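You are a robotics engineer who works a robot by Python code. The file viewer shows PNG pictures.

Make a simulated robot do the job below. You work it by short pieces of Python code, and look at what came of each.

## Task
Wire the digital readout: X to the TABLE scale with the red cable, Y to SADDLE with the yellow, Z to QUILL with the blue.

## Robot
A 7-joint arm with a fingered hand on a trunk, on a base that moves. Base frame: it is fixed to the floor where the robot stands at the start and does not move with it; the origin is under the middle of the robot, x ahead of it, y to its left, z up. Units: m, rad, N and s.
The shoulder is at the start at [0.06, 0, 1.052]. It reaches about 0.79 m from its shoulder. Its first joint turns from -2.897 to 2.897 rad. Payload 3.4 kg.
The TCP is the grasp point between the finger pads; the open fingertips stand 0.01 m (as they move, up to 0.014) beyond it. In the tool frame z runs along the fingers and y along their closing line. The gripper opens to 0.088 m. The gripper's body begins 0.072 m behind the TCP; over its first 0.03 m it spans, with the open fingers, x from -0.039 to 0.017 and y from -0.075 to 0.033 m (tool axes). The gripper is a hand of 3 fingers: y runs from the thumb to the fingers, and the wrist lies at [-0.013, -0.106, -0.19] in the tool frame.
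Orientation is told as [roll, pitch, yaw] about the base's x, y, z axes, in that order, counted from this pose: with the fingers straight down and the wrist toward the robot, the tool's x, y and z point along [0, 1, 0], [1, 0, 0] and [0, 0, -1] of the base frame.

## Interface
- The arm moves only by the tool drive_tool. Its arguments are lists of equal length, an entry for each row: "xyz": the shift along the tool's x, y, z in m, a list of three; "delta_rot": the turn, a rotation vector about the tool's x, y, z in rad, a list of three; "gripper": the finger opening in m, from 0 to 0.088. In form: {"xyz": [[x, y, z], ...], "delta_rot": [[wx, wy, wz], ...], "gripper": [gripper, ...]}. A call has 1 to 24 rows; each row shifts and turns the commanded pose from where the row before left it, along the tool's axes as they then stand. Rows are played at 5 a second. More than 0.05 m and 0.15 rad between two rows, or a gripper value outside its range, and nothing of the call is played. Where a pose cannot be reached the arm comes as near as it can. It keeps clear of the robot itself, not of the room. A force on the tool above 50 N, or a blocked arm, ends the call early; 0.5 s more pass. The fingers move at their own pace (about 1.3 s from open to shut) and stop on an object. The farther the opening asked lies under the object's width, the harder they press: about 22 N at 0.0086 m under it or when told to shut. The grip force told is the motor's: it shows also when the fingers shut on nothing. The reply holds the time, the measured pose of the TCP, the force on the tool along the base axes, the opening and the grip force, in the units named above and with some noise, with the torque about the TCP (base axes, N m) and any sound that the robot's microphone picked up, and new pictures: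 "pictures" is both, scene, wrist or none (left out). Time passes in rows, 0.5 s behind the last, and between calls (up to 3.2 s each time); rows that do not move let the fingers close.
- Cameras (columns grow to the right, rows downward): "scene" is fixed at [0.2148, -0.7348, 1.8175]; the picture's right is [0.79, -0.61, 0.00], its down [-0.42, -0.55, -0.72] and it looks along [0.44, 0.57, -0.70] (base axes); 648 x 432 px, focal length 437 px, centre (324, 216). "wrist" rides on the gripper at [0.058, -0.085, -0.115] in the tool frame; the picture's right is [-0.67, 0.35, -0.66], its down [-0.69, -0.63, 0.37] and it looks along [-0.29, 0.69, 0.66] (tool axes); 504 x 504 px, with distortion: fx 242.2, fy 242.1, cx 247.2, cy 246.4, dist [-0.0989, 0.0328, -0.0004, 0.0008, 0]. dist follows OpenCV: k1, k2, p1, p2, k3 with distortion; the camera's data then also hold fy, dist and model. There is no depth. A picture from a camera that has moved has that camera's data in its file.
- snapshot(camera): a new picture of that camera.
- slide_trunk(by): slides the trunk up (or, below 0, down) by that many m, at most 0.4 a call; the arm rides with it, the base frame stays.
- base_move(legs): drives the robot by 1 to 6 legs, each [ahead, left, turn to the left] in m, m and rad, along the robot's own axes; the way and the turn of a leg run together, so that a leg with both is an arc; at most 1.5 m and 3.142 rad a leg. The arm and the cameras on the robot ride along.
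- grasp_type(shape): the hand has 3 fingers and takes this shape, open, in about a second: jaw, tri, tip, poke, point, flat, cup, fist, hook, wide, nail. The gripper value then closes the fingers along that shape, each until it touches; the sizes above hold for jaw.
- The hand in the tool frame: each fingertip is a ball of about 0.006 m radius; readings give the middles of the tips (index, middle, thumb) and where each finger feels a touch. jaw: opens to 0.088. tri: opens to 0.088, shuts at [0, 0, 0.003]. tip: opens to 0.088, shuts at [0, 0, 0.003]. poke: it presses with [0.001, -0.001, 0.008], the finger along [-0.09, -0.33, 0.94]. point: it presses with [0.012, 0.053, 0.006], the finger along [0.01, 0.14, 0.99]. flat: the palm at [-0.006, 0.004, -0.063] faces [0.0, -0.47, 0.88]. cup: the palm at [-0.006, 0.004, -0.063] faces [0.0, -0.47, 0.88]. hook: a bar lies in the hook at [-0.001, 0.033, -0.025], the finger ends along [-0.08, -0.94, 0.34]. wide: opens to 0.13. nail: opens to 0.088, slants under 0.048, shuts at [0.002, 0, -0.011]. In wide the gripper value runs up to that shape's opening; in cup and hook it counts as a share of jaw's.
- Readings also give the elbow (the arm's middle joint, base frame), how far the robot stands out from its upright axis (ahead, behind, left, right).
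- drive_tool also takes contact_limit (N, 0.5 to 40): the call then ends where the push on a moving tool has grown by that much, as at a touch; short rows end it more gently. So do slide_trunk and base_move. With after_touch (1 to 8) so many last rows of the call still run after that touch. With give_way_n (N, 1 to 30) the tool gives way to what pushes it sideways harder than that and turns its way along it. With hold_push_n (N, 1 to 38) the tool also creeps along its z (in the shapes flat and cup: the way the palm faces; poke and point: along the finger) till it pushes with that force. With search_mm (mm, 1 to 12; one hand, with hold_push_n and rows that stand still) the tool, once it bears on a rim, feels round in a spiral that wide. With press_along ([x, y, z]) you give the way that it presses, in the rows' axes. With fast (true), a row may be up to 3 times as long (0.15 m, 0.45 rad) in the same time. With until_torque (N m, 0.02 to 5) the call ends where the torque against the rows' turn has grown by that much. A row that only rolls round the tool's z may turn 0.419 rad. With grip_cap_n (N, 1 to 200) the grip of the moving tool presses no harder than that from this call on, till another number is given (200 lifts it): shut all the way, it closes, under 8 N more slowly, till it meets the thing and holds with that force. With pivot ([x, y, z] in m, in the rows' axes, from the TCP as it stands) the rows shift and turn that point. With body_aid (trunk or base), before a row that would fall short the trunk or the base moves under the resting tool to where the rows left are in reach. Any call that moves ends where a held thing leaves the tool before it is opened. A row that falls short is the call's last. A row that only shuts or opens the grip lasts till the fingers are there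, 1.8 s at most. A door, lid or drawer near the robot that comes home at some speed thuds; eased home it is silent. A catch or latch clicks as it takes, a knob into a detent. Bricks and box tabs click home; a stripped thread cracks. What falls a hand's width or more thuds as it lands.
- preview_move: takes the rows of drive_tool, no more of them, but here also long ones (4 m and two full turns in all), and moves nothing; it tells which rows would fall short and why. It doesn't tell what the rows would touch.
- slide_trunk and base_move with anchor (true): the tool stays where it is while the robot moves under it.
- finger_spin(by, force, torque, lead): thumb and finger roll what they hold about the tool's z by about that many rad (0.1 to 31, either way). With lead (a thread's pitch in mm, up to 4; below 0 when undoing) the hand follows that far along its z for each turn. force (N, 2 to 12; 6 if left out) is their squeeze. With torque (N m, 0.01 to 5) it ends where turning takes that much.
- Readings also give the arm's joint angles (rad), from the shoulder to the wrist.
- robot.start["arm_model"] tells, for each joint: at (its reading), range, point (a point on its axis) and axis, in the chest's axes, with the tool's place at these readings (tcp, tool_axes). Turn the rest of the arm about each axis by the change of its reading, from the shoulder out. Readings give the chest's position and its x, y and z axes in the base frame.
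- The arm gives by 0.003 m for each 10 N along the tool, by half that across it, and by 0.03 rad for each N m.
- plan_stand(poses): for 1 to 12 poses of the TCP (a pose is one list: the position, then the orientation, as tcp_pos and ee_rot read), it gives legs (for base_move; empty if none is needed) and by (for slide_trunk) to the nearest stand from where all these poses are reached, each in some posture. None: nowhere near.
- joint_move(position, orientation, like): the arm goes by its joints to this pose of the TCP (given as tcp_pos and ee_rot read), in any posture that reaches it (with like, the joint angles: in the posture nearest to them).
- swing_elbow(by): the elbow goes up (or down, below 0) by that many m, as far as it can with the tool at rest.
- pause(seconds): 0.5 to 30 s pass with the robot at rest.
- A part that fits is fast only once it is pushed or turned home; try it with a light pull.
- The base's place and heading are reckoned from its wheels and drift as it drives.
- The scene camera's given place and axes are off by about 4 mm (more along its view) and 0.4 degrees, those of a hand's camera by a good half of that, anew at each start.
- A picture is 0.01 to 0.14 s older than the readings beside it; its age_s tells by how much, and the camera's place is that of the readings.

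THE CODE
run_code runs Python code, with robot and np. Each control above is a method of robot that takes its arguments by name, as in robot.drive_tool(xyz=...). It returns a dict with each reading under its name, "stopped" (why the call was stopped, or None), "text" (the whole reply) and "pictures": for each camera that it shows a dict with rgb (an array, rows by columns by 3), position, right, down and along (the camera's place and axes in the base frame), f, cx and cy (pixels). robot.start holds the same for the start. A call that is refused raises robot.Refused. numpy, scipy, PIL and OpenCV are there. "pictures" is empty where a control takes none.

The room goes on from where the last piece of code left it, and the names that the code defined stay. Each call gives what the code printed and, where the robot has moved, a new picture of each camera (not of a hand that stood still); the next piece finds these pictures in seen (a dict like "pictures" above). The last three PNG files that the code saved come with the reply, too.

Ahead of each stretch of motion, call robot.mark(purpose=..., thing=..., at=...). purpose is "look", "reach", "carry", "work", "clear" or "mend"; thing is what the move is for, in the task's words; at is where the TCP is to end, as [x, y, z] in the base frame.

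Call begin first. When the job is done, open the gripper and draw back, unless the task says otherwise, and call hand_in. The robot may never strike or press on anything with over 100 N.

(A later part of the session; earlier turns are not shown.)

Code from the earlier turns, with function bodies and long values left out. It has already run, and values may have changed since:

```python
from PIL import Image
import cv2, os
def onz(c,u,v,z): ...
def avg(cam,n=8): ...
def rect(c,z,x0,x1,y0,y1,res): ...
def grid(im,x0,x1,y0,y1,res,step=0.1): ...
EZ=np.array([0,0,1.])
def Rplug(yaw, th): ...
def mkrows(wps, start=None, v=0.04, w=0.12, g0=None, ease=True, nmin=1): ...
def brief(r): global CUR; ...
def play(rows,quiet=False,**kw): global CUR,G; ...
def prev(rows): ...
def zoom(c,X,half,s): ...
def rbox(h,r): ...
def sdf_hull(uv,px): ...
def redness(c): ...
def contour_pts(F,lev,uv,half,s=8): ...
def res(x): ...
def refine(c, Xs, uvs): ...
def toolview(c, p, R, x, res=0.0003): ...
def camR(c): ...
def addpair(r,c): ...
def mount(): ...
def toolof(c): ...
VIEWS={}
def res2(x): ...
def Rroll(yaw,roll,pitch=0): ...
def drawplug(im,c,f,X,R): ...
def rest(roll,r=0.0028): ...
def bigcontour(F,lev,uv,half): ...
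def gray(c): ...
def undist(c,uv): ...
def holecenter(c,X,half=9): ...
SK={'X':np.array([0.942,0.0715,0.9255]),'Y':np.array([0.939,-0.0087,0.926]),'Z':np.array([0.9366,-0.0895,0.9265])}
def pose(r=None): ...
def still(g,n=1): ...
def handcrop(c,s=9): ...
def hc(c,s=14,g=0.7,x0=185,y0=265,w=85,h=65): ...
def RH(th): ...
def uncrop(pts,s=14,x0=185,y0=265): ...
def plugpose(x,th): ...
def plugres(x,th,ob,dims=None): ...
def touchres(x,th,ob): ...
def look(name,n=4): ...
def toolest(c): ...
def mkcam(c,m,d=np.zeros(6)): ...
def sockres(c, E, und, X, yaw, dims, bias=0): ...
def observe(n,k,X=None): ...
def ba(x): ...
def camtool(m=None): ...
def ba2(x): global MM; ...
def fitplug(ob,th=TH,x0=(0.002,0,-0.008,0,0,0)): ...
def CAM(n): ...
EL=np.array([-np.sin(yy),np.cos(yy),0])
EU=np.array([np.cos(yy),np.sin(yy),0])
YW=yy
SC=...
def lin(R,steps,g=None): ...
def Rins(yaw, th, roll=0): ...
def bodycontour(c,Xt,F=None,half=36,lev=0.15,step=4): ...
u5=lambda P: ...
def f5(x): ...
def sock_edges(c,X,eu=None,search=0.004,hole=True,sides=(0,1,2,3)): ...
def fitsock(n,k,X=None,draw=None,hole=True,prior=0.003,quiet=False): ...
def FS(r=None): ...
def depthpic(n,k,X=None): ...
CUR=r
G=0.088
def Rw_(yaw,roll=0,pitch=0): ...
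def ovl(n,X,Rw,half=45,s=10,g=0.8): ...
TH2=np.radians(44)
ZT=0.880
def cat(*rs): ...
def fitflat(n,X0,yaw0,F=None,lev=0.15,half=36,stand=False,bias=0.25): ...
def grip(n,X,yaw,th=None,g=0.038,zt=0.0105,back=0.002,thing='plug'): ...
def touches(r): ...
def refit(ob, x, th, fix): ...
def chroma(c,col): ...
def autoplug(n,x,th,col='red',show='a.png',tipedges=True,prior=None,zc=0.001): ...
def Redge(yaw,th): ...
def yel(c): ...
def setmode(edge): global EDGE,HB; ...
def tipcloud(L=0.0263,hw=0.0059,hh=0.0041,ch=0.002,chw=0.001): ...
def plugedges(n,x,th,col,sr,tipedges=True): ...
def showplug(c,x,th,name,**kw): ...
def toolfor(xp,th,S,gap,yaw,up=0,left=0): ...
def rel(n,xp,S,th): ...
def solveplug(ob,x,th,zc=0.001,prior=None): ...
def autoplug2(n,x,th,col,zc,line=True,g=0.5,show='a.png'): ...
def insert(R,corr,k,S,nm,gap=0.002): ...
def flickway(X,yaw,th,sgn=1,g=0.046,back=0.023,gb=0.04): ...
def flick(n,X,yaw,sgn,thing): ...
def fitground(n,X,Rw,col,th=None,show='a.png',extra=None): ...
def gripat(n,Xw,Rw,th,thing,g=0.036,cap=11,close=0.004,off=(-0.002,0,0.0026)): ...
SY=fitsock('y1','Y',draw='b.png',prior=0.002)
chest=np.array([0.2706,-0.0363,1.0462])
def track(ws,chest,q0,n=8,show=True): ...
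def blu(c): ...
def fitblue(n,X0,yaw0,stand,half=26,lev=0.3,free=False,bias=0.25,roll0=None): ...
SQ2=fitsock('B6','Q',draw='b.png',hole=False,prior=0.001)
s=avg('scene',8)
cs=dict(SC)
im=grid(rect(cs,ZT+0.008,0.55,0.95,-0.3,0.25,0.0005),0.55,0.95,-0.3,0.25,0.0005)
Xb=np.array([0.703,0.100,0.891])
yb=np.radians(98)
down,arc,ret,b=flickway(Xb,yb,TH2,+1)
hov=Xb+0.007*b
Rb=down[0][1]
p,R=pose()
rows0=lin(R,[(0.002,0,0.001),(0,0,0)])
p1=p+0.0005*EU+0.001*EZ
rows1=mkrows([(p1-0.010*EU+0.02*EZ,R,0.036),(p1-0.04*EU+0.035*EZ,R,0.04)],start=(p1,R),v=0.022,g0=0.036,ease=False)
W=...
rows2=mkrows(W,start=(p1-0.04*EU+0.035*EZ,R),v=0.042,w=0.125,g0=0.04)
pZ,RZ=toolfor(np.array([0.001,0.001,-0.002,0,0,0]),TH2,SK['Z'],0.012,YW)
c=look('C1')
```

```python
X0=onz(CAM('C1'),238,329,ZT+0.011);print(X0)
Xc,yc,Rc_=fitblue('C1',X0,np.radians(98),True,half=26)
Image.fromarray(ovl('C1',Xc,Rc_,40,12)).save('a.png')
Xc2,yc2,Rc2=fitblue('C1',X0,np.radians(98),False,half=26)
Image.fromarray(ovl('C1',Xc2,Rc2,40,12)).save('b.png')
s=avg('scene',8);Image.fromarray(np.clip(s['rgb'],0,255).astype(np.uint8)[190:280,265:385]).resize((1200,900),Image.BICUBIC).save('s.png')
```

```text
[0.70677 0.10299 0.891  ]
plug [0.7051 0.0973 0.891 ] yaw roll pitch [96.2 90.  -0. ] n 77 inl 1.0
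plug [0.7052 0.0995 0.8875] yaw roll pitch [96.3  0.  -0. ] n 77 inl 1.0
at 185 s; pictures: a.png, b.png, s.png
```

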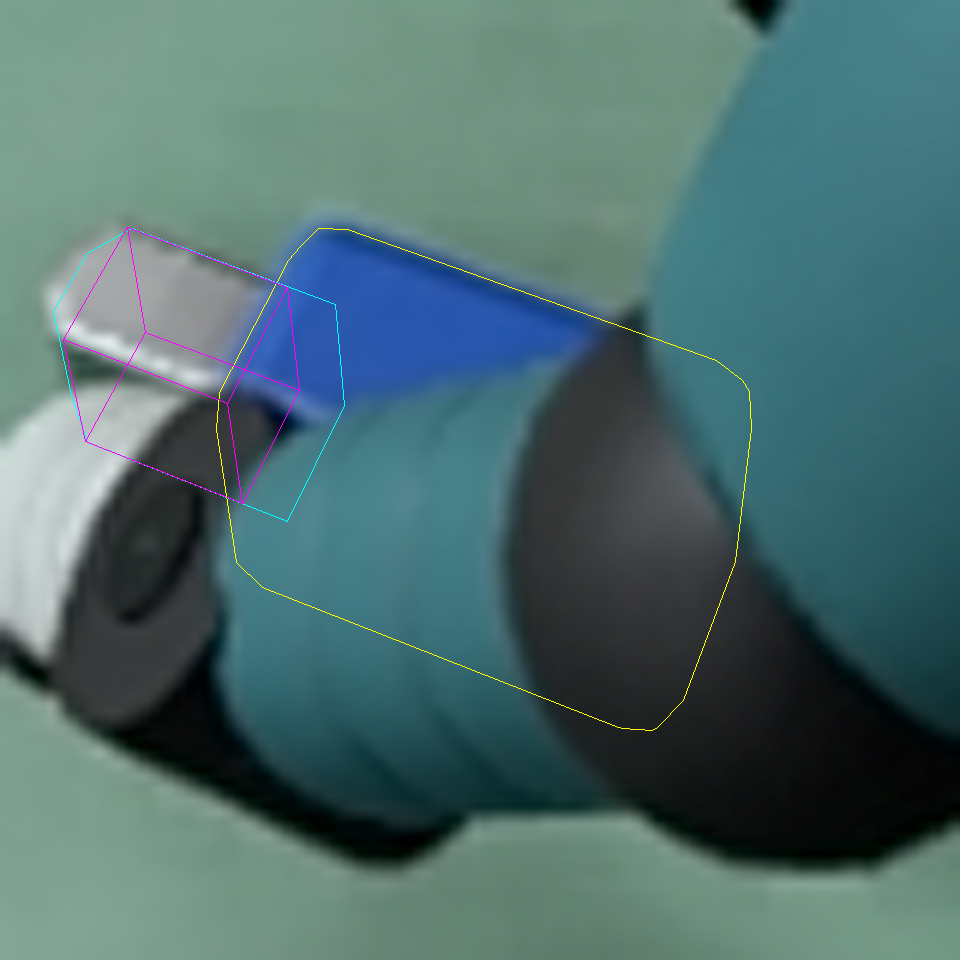

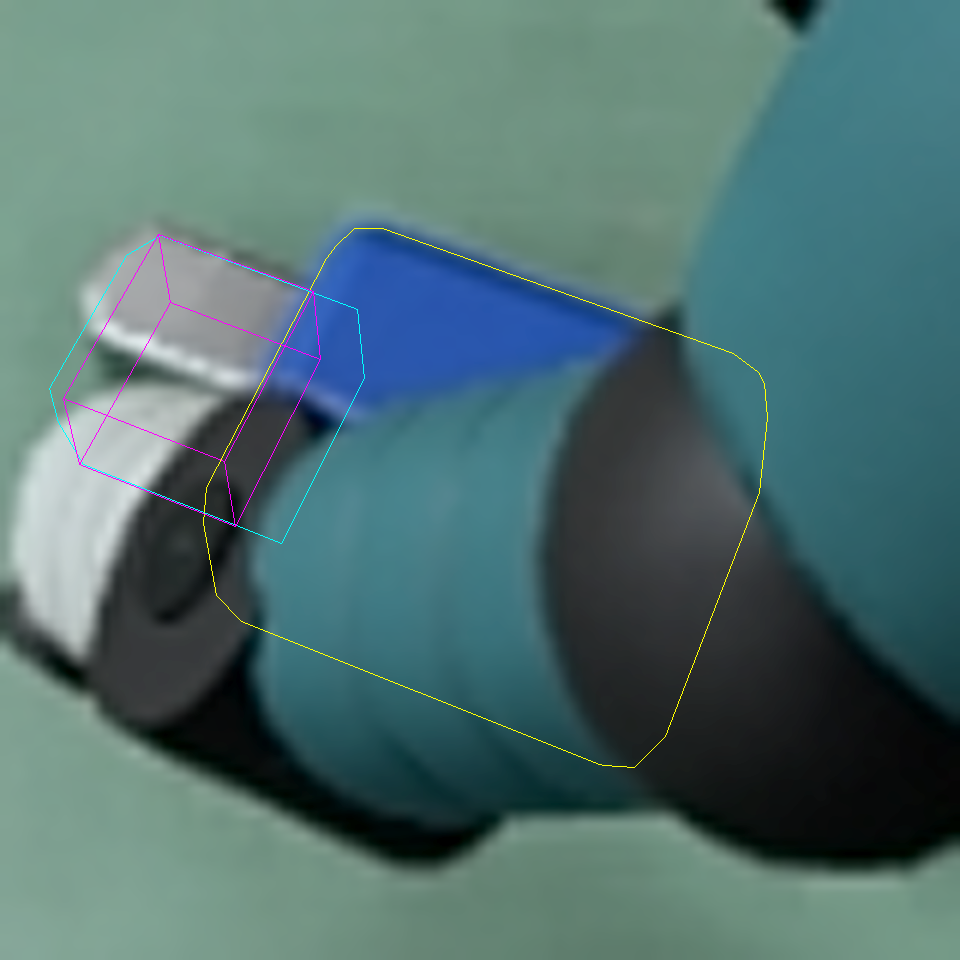

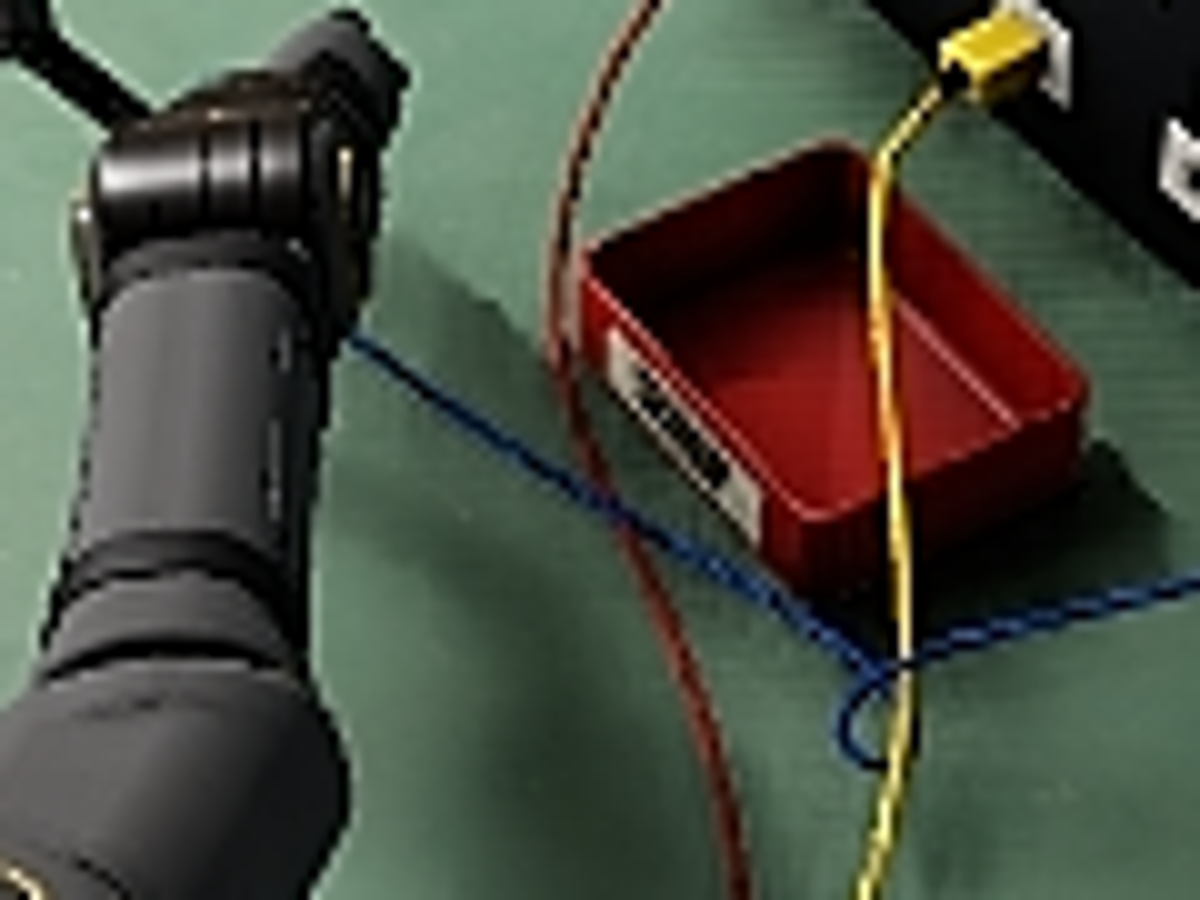

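```python
Xe=flick('C1',Xc,yc,+1,'second blue cable plug')
c=look('C2')
F=blu(c);ys,xs=np.where(F[240:380,170:290]>0.45);u,v=xs.mean()+170,ys.mean()+240;print(u,v,len(xs))
X0=onz(CAM('C2'),u+2,v+3,ZT+0.0075);print(X0,Xe)
Xf,yf,Rf=fitblue('C2',X0,yc,False,half=32,free=False)
Xf,yf,Rf=fitblue('C2',Xf,yf,False,half=32,free=True)
Image.fromarray(ovl('C2',Xf,Rf,45,10)).save('a.png')
```

```text
time: 188.1
tcp_pos: [0.7289, 0.0962, 0.9087]
ee_rot: [0.769, -0.002, 0.109]
contact_force: [-0.5, 0.6, 0.0]
moment: [-0.02, -0.02, 0.02]
gripper_width: 0.0402
grasp_force: 0.0
fingertips: [[0.0001, 0.0259, 0.003], [-0.0083, -0.004, -0.0401], [-0.0003, -0.0257, 0.0025]]
joint angles: [1.309, 1.321, 1.447, 2.251, 1.55, -0.363, -1.962]
joints allow a turn about the tool's z of: [6.109, -0.175]
228.80108695652174 312.81195652173915 920
[0.72665 0.10063 0.8875 ] [0.72894 0.09993 0.8875 ]
plug [0.7237 0.0996 0.8875] yaw roll pitch [95.7  0.   0. ] n 141 inl 0.85
plug [0.7236 0.0995 0.8876] yaw roll pitch [95.8  0.8  0. ] n 141 inl 0.85
at 188 s; pictures: scene, wrist, a.png
```

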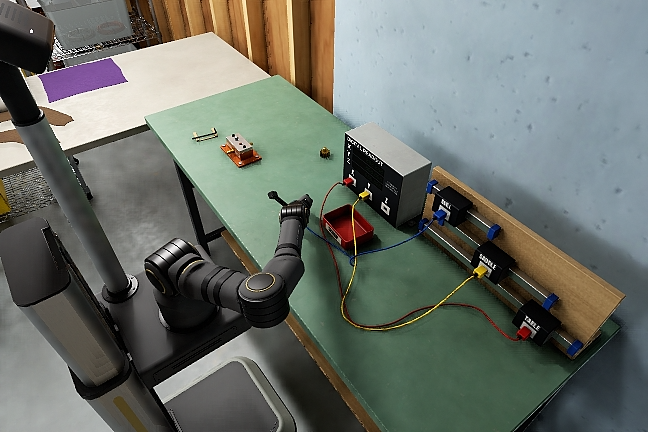

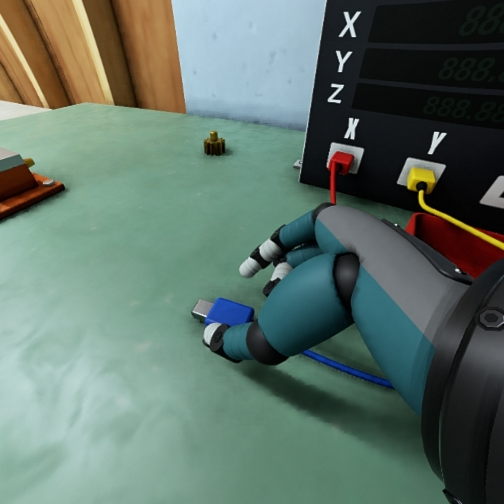

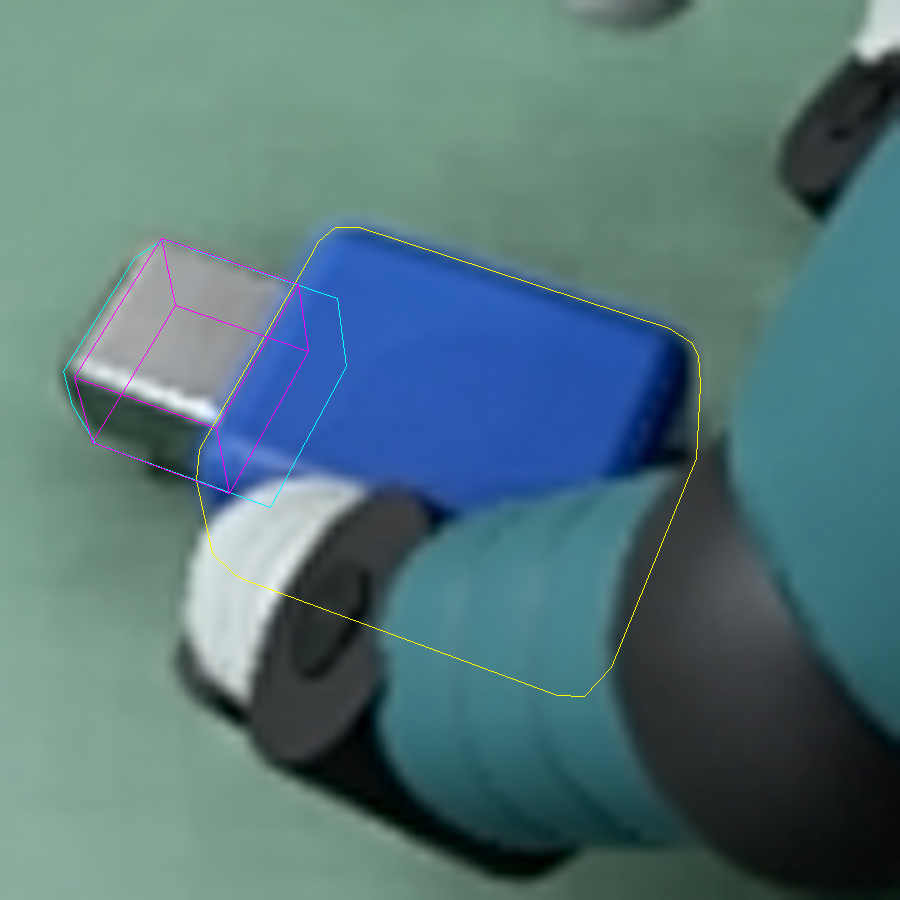

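```python
r=gripat('C2',np.array([0.7236,0.0996,0.8875]),Rw_(np.radians(95.7),0,0),TH2,'second blue cable plug',off=(-0.0026,0,0.0026))
c=look('C3');xc=autoplug2('C3',[0.002,0,-0.003,0,0,0],TH2,'blue',0.0005,g=0.7)
SK['Z']=SY+np.array([-0.0026,-0.080,0.0001])
p,R=pose()
pZ,RZ=toolfor(xc,TH2,SK['Z'],0.012,YW,up=0.002);print(pZ)
W=[(p+0.025*EZ,R,G),(np.array([0.765,0.05,0.975]),Rplug(np.radians(65),TH2),G),(np.array([0.825,-0.05,0.985]),Rplug(np.radians(22),TH2),G),(pZ-0.028*EU+0.033*EZ,RZ,G),(pZ,RZ,G)]
rows=mkrows(W,v=0.028,w=0.11)
prev(rows)
q=track([(p,R)]+[w_[:2] for w_ in W]+[(pZ+0.03*EU,RZ)],chest,np.array(CUR['joint angles']))
```

```text
time: 191.5
tcp_pos: [0.7235, 0.0968, 0.8913]
ee_rot: [0.773, 0.005, 0.1]
contact_force: [0.6, 0.3, 0.1]
mean force: [0.14, -0.02, -0.02]
moment: [-0.02, -0.03, -0.01]
gripper_width: 0.0185
grasp_force: 10.9
fingertips: [[-0.0003, 0.0142, 0.0024], [-0.0068, -0.0031, -0.0473], [0.0002, -0.0163, 0.002]]
touch: [[-0.0003, 0.0101, 0.0034], -, [0.0006, -0.0123, 0.0022]]
joint angles: [1.311, 1.358, 1.382, 2.272, 1.403, -0.34, -1.866]
joints allow a turn about the tool's z of: [6.109, 0.0]
C3 pos mm [ 3.3  1.3 -3.5] ypr [1.8 0.5 3.7] bias 0.23 n 47 4 2
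[ 0.89601 -0.08783  0.92922]
19 rows
every row is in reach
fingertips at the last pose, as now bent (base frame): [[0.896, -0.103, 0.928], [0.857, -0.081, 0.957], [0.897, -0.073, 0.926]]
[0.724 0.097 0.917] [ 1.34  1.32  1.49  2.29  1.56 -0.39 -1.94] err 0.0 margin 0.28
[0.765 0.05  0.975] [ 1.38  1.29  1.72  2.36  1.08 -0.81 -1.08] err 0.0 margin 0.2
[ 0.825 -0.05   0.985] [ 1.17  1.17  1.65  2.16  0.97 -1.36 -0.51] err 0.0 margin 0.4
[ 0.868 -0.087  0.962] [ 0.81  1.2   1.42  1.8   0.95 -1.68 -0.27] err 0.0 margin 0.33
[ 0.896 -0.088  0.929] [ 0.72  1.27  1.34  1.67  0.88 -1.62 -0.27] err 0.0 margin 0.39
[ 0.926 -0.089  0.929] [ 0.64  1.3   1.31  1.5   0.87 -1.57 -0.33] err 0.0 margin 0.44
at 192 s; pictures: scene, wrist, a.png
```

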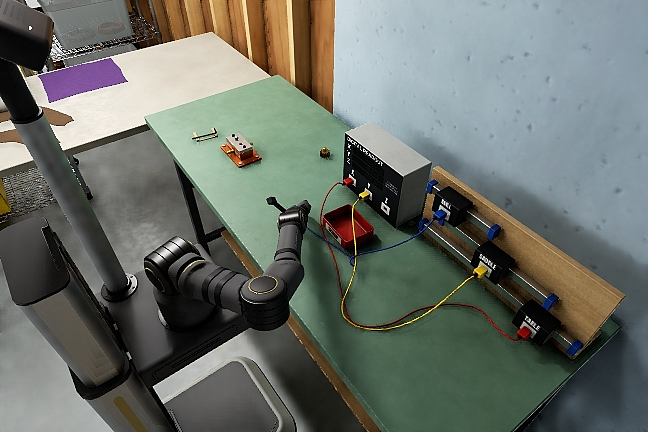

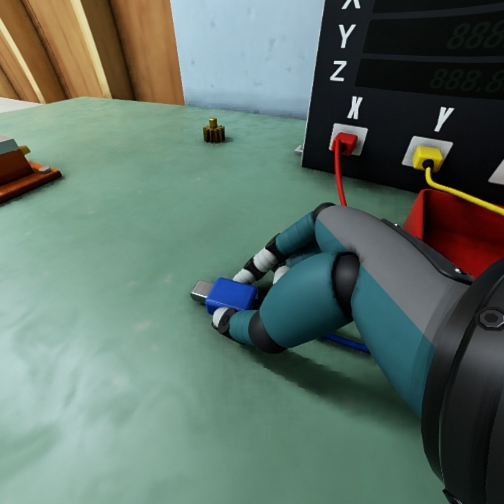

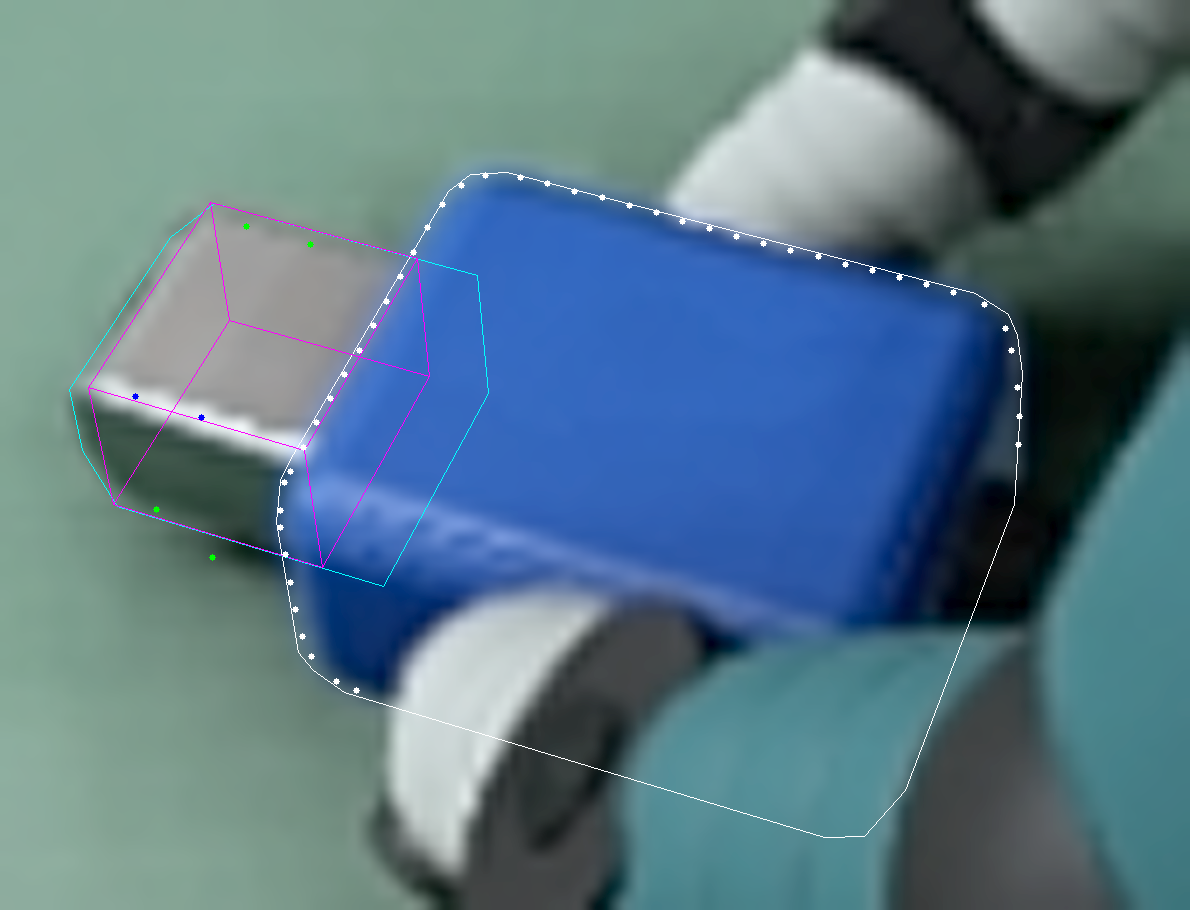

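```python
robot.mark(purpose='carry',thing='blue plug to readout socket Z',at=pZ.tolist())
r=play(rows)
look('C4')
xc4=autoplug2('C4',xc,TH2,'blue',0.0005,g=0.45)
SZ=fitsock('C4','Z',draw='b.png',prior=0.002)
rel('C4',xc4,SZ,TH2)
s=avg('scene',4);Image.fromarray(np.clip(s['rgb'],0,255).astype(np.uint8)[170:310,290:470]).resize((1260,980),Image.BICUBIC).save('s.png')
```

```text
time: 196.0
tcp_pos: [0.8948, -0.0883, 0.9295]
ee_rot: [0.778, -0.072, -1.636]
contact_force: [0.1, 0.4, 0.3]
moment: [0.01, -0.01, -0.02]
gripper_width: 0.0169
grasp_force: 10.8
fingertips: [[-0.0003, 0.0142, 0.0024], [-0.0069, -0.0015, -0.0484], [0.0, -0.0153, 0.0022]]
touch: [[0.0002, 0.0111, 0.0031], -, [0.0001, -0.0105, 0.0025]]
joint angles: [0.707, 1.255, 1.306, 1.662, 0.89, -1.604, -0.255]
joints allow a turn about the tool's z of: [4.014, -2.443]
C4 pos mm [ 3.6  0.5 -4.7] ypr [0.4 0.4 2.5] bias 0.27 n 46 3 2
Z 80 [15 15 15 15  5  5  5  5] [ 0.93869 -0.08825  0.92374] sd [0.0002 0.0002 0.0003] med 0.37
nose rel socket (fwd,left,up) mm [-14.3  -1.7   1.1] yaw pitch roll [-1.4 -0.1 -1.7]
at 196 s; pictures: scene, wrist, a.png, b.png, s.png
```

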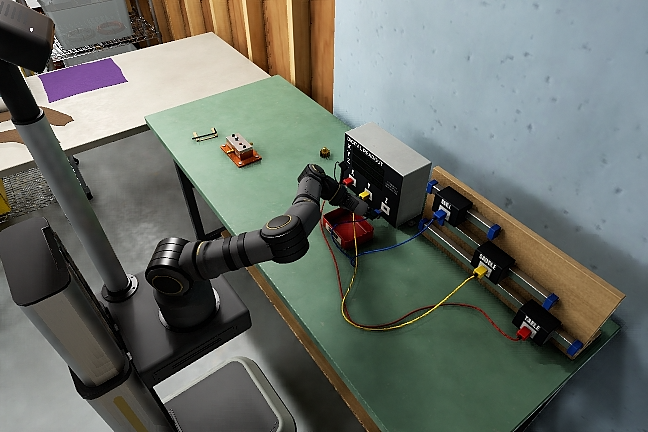

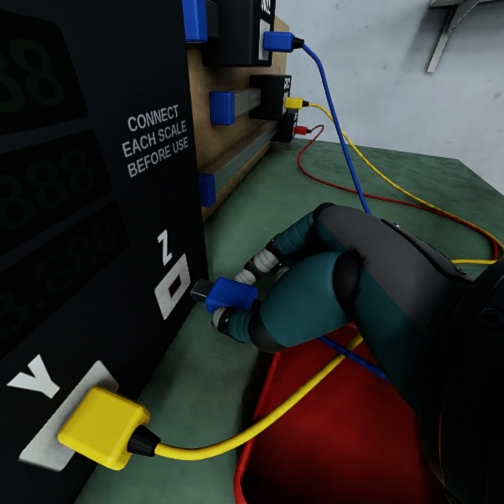

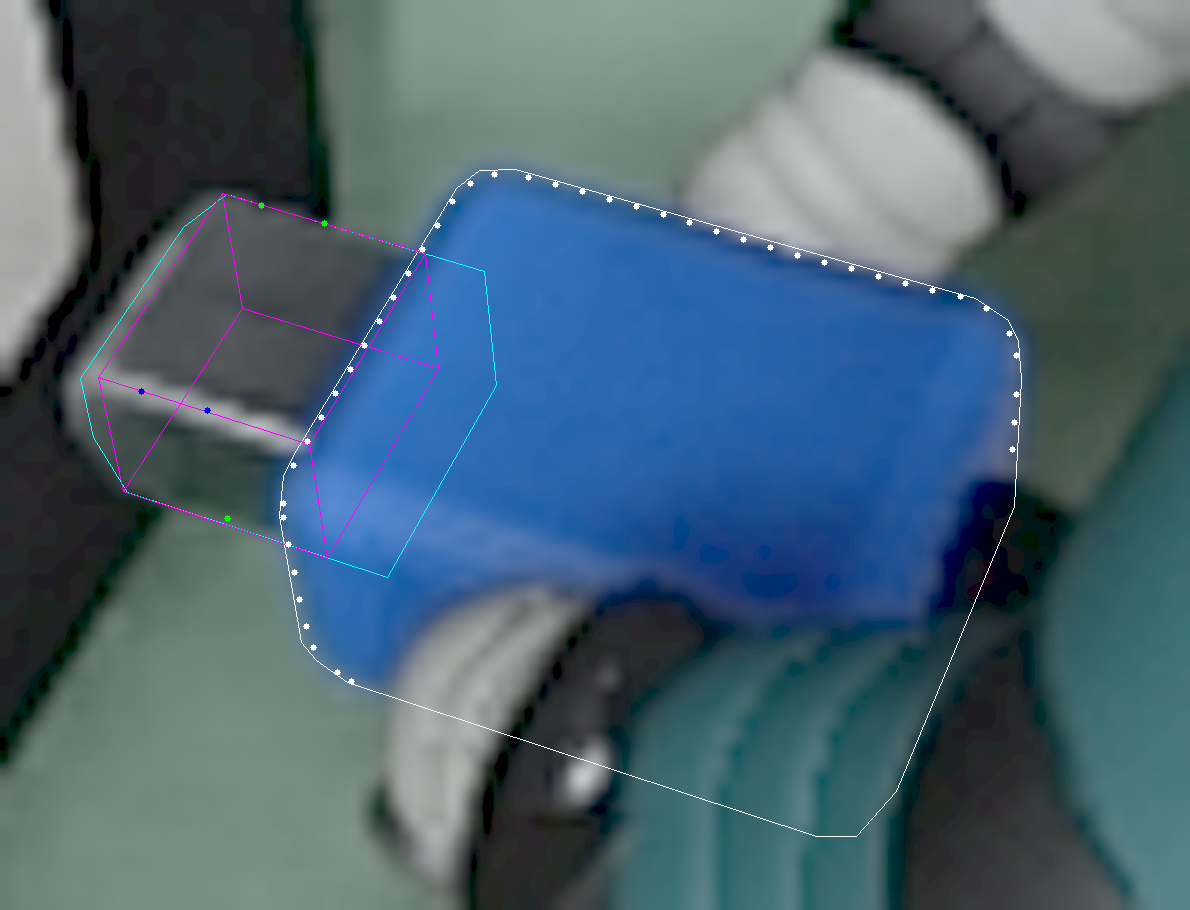

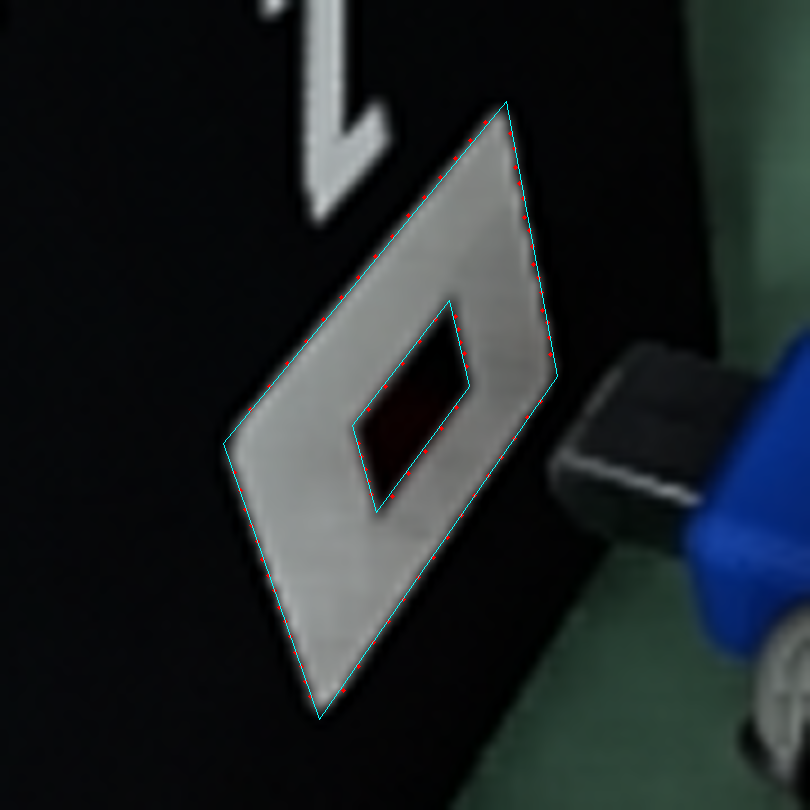

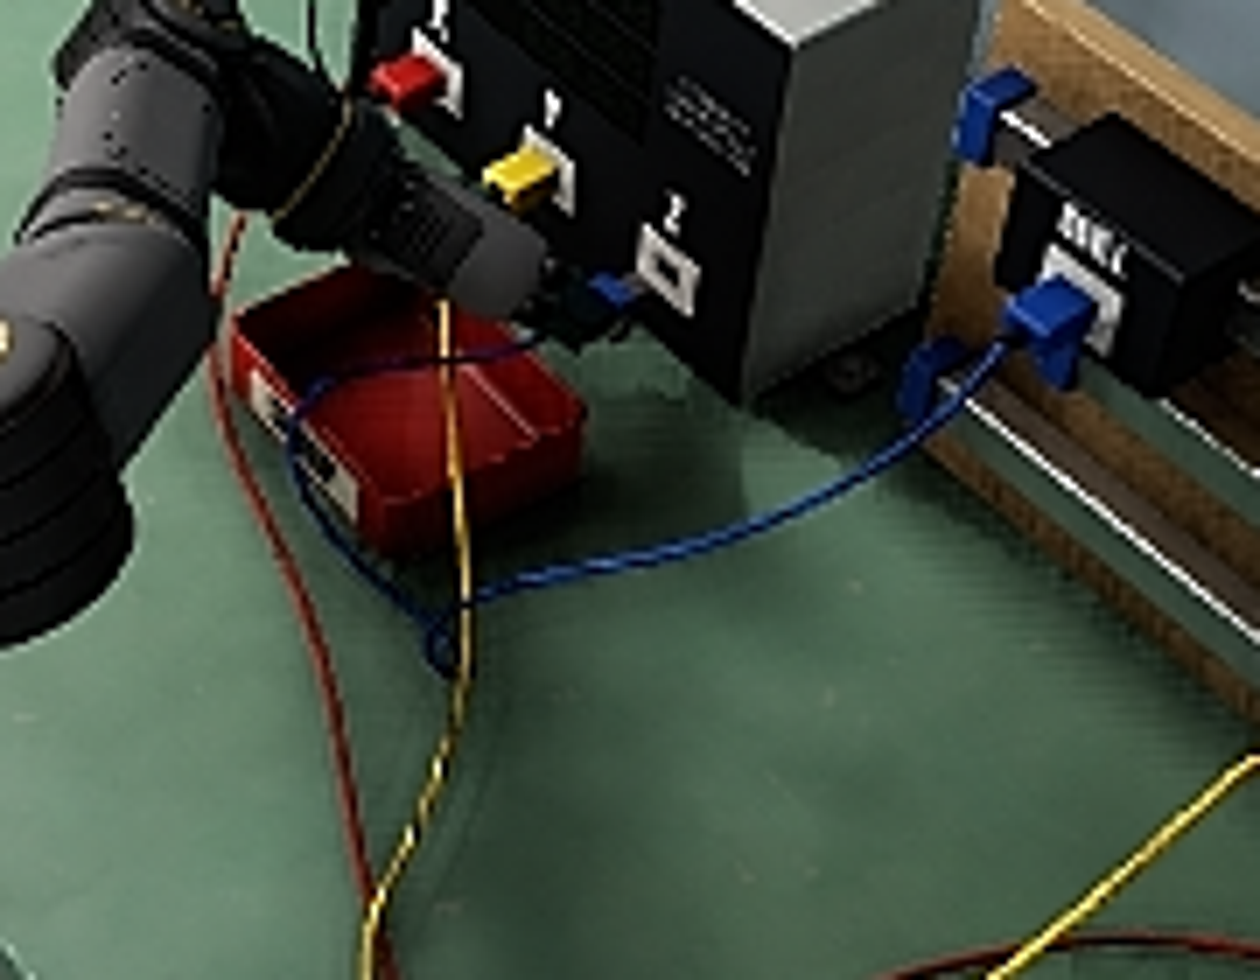

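```python
xc=np.r_[0.0035,0.001,-0.0041,np.radians([0.7,0.4,2.7])];SK['Z']=SZ
rel('C4',xc,SZ,TH2)
pT,RT=toolfor(xc,TH2,SZ,0.0025,YW,up=0.0005)
r=play(mkrows([(pT,RT,G)],start=toolest(VIEWS['C4']),v=0.005,ease=False),contact_limit=4,quiet=True)
print(FS(),r['stopped'],r['grasp_force'])
look('C5')
xc5=autoplug2('C5',xc,TH2,'blue',0.0015,g=0.45,line=True)
SZ2=fitsock('C5','Z',draw='b.png',hole=False,prior=0.001)
rel('C5',xc5,SZ2,TH2); rel('C5',xc5,SZ,TH2);rel('C5',xc,SZ2,TH2)
```

```text
nose rel socket (fwd,left,up) mm [-14.4  -1.    1.6] yaw pitch roll [-1.1 -0.1 -1.5]
[-0.09995 -0.00331 -0.3    ] None 11.2
C5 pos mm [ 3.6  0.6 -4.5] ypr [0.8 0.2 2.7] bias 0.3 n 46 4 2
Z 51 [12 15 15  9] [ 0.93874 -0.0883   0.92373] sd [0.0002 0.0002 0.0004] med 0.36
nose rel socket (fwd,left,up) mm [-1.8 -0.5  0.1] yaw pitch roll [-0.1 -0.4  0.2]
nose rel socket (fwd,left,up) mm [-1.8 -0.6  0.1] yaw pitch roll [-0.1 -0.4  0.2]
nose rel socket (fwd,left,up) mm [-1.9 -0.2  0.4] yaw pitch roll [-0.2 -0.2  0.2]
at 197 s; pictures: scene, wrist, a.png, b.png
```

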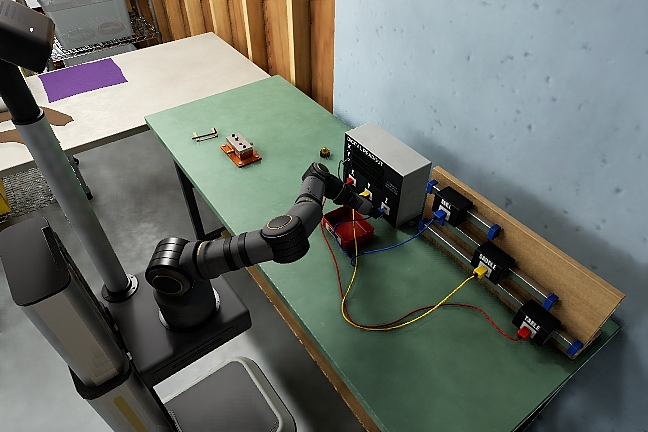

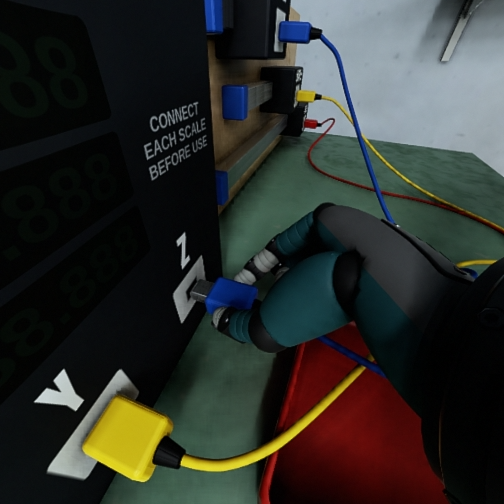

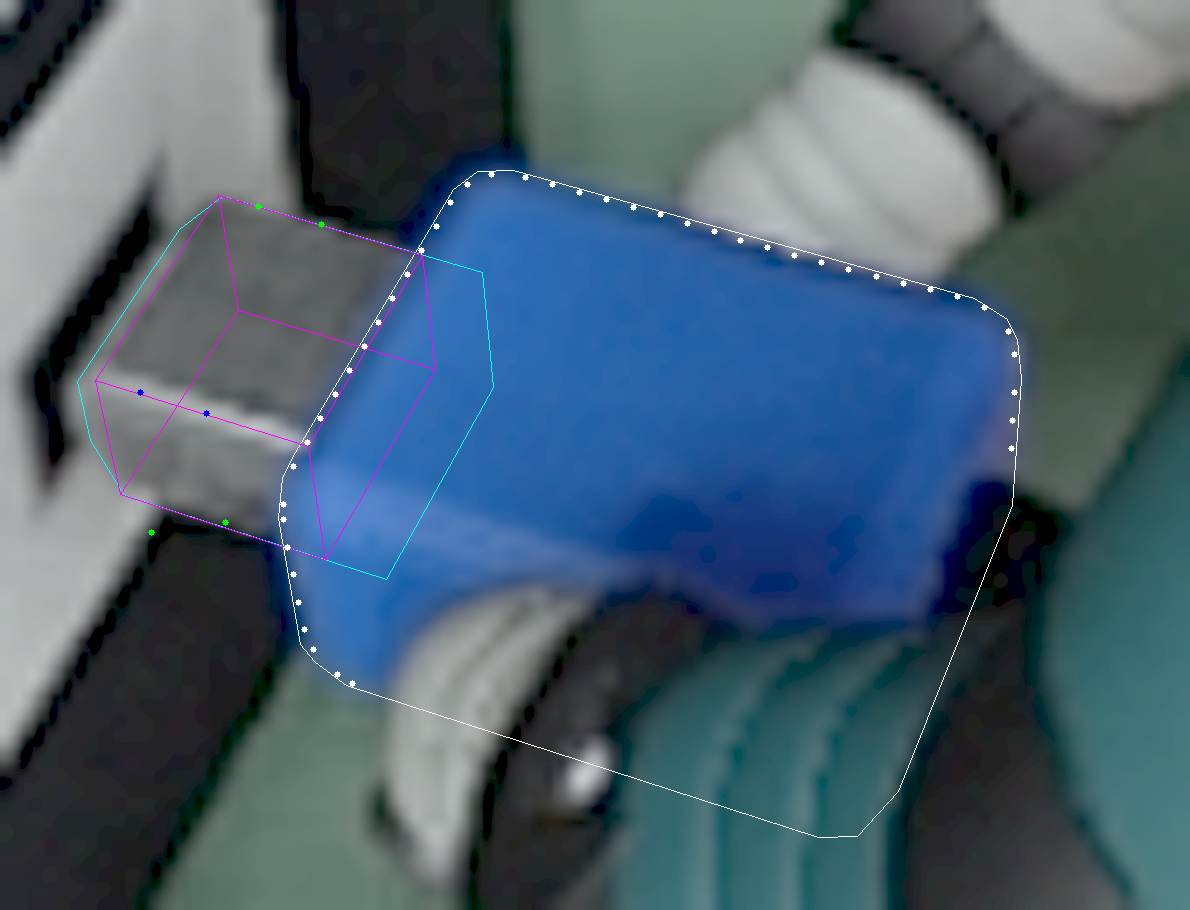

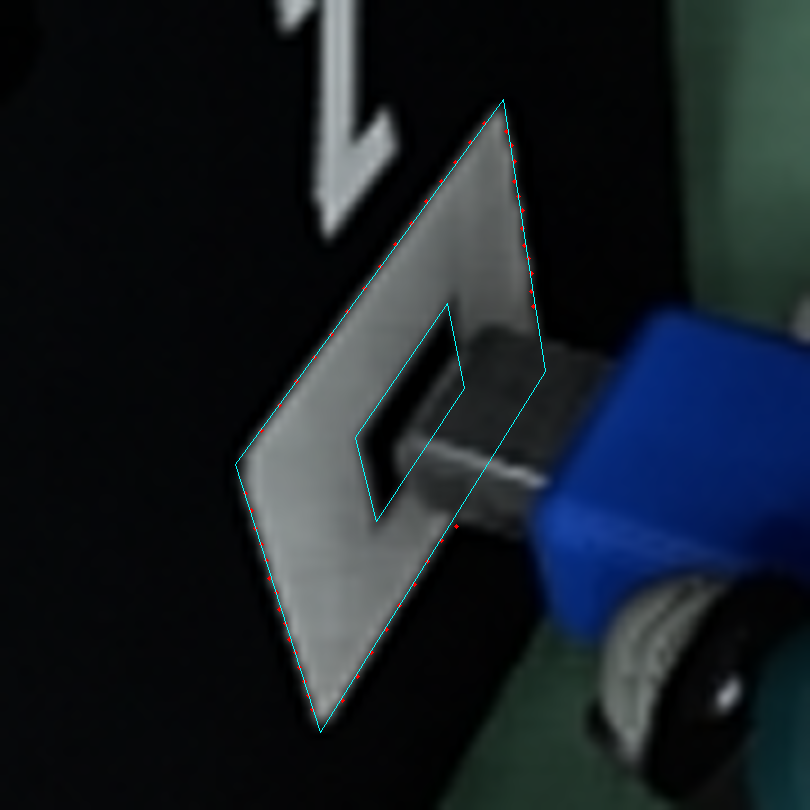

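```python
robot.mark(purpose='work',thing='push blue plug into socket Z',at=(pT+0.015*EU).tolist())
R=pose()[1]
d=insert(R,(0.0003,-0.0004),'Z',SZ2,'C6',gap=0.0019)
look('C6')
xc6=autoplug2('C6',xc5,TH2,'blue',0.0015,g=0.45,line=False)
dd,ee=rel('C6',xc6,SZ2,TH2)
if d>0.0045 and dd[0]>0.004 and abs(ee).max()<0.07:
    p0=pose()[0]
    r=play(lin(R,[(0.002,0,0)]*3+[(0.0015,0,0)]*6),contact_limit=21,grip_cap_n=200)
    print((pose()[0]-p0)@np.c_[EU,EL,EZ],FS())
    look('C7')
    im,f=zoom(CAM('C7'),SZ2,55,9);Image.fromarray((255*(im/255.)**0.7).astype(np.uint8)).save('b.png')
```

```text
STOPPED stopped in row 6: the force on the tool changed by as much as was asked; the commanded pose now lies on the row's line, as far along as the tool got
depth about 1.1 [ 0.19658  0.10657 -0.3    ] [-0.01, 0.05, 0.0]
C6 pos mm [ 1.1 -0.6 -4.8] ypr [-0.5  0.8  2.8] bias 0.27 n 46 4 0
nose rel socket (fwd,left,up) mm [-1.4 -1.3 -1.5] yaw pitch roll [-1.5  0.4  0.2]
at 199 s; pictures: scene, wrist, a.png
```

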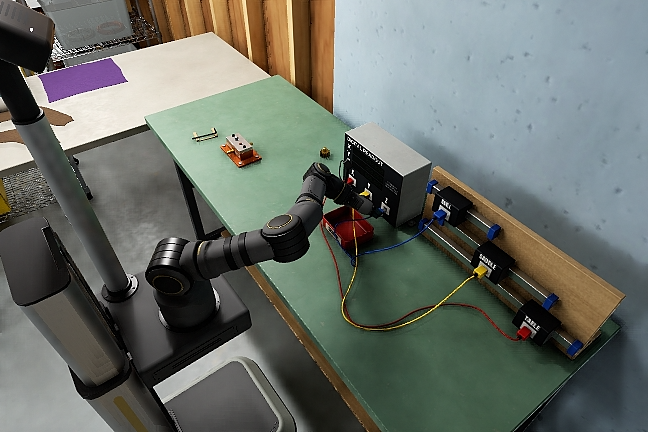

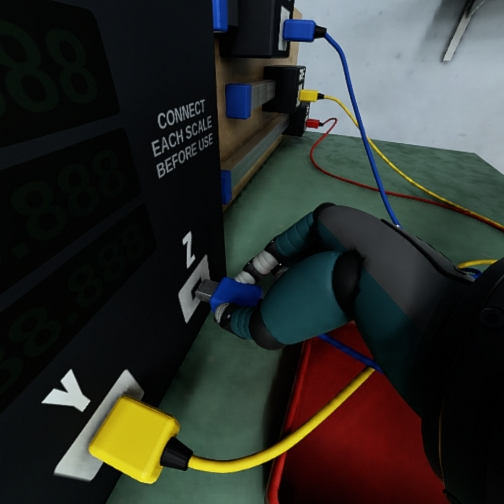

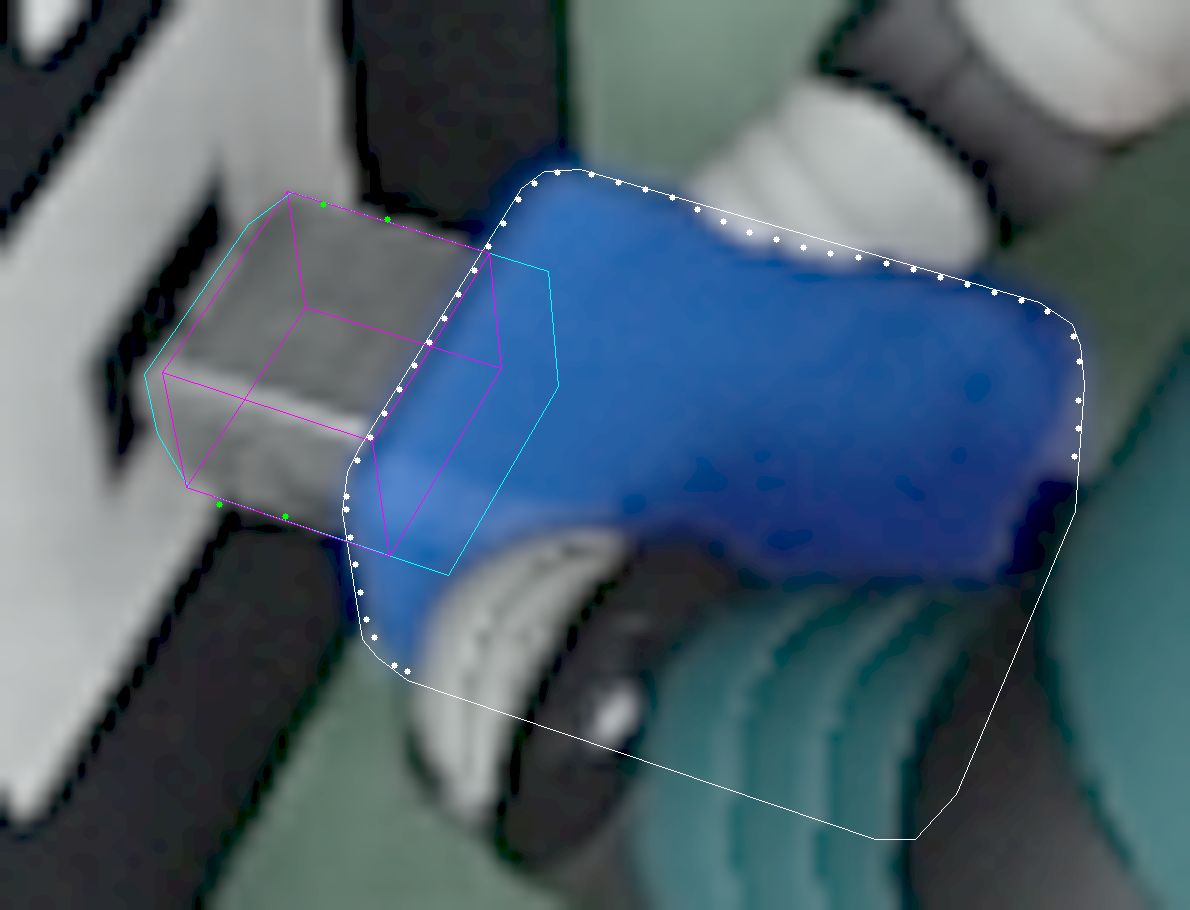

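```python
for n in ['C4','C5','C6']:
    r_=VIEWS[n]['r'];print(n,r_['tcp_pos'],r_['gripper_width'],r_['grasp_force'],r_['fingertips'],touches(r_),toolest(VIEWS[n])[0])
SZ3=fitsock('C6','Z',X=SZ2,draw='b.png',hole=False,prior=0.001)
rel('C6',xc6,SZ3,TH2)
ims=[]
for n in ['C5','C6']:
    c=avg('wrist',8) if n=='C6' else VIEWS[n]
    im=np.clip(c['rgb'],0,255).astype(np.uint8)[245:350,165:285]
    ims.append(cv2.resize((255*(im/255.)**0.5).astype(np.uint8),None,fx=7,fy=7,interpolation=cv2.INTER_CUBIC))
Image.fromarray(np.hstack(ims)).save('a.png')
s=avg('scene',10);Image.fromarray((255*(np.clip(s['rgb'],0,255)/255.)**0.6).astype(np.uint8)[195:228,362:400]).resize((1140,990),Image.BICUBIC).save('s.png')
```

```text
C4 [0.8948, -0.0883, 0.9295] 0.0169 10.8 [[-0.0003, 0.0142, 0.0024], [-0.0069, -0.0015, -0.0484], [0.0, -0.0153, 0.0022]] [[0.0002, 0.0111, 0.0031], [0.0001, -0.0105, 0.0025]] [ 0.89446 -0.08785  0.9294 ]
C5 [0.9074, -0.0892, 0.9282] 0.0169 11.2 [[-0.0003, 0.0142, 0.0024], [-0.0069, -0.0015, -0.0484], [0.0, -0.0153, 0.0022]] [[-0.0003, 0.011, 0.0023], [0.0001, -0.0103, 0.0018]] [ 0.90694 -0.08806  0.9282 ]
C6 [0.9111, -0.0874, 0.9271] 0.0143 10.9 [[0.0003, 0.0114, 0.0032], [-0.0069, -0.0015, -0.0484], [0.0002, -0.0124, 0.0022]] [[0.0, 0.0127, 0.0036], [-0.0009, -0.0102, 0.0019]] [ 0.91001 -0.0872   0.92715]
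Z 54 [15 15 15  9] [ 0.93851 -0.08802  0.92366] sd [0.0002 0.0003 0.0004] med 0.47
nose rel socket (fwd,left,up) mm [-1.1 -1.6 -1.4] yaw pitch roll [-1.5  0.4  0.2]
at 199 s; pictures: b.png, a.png, s.png
```

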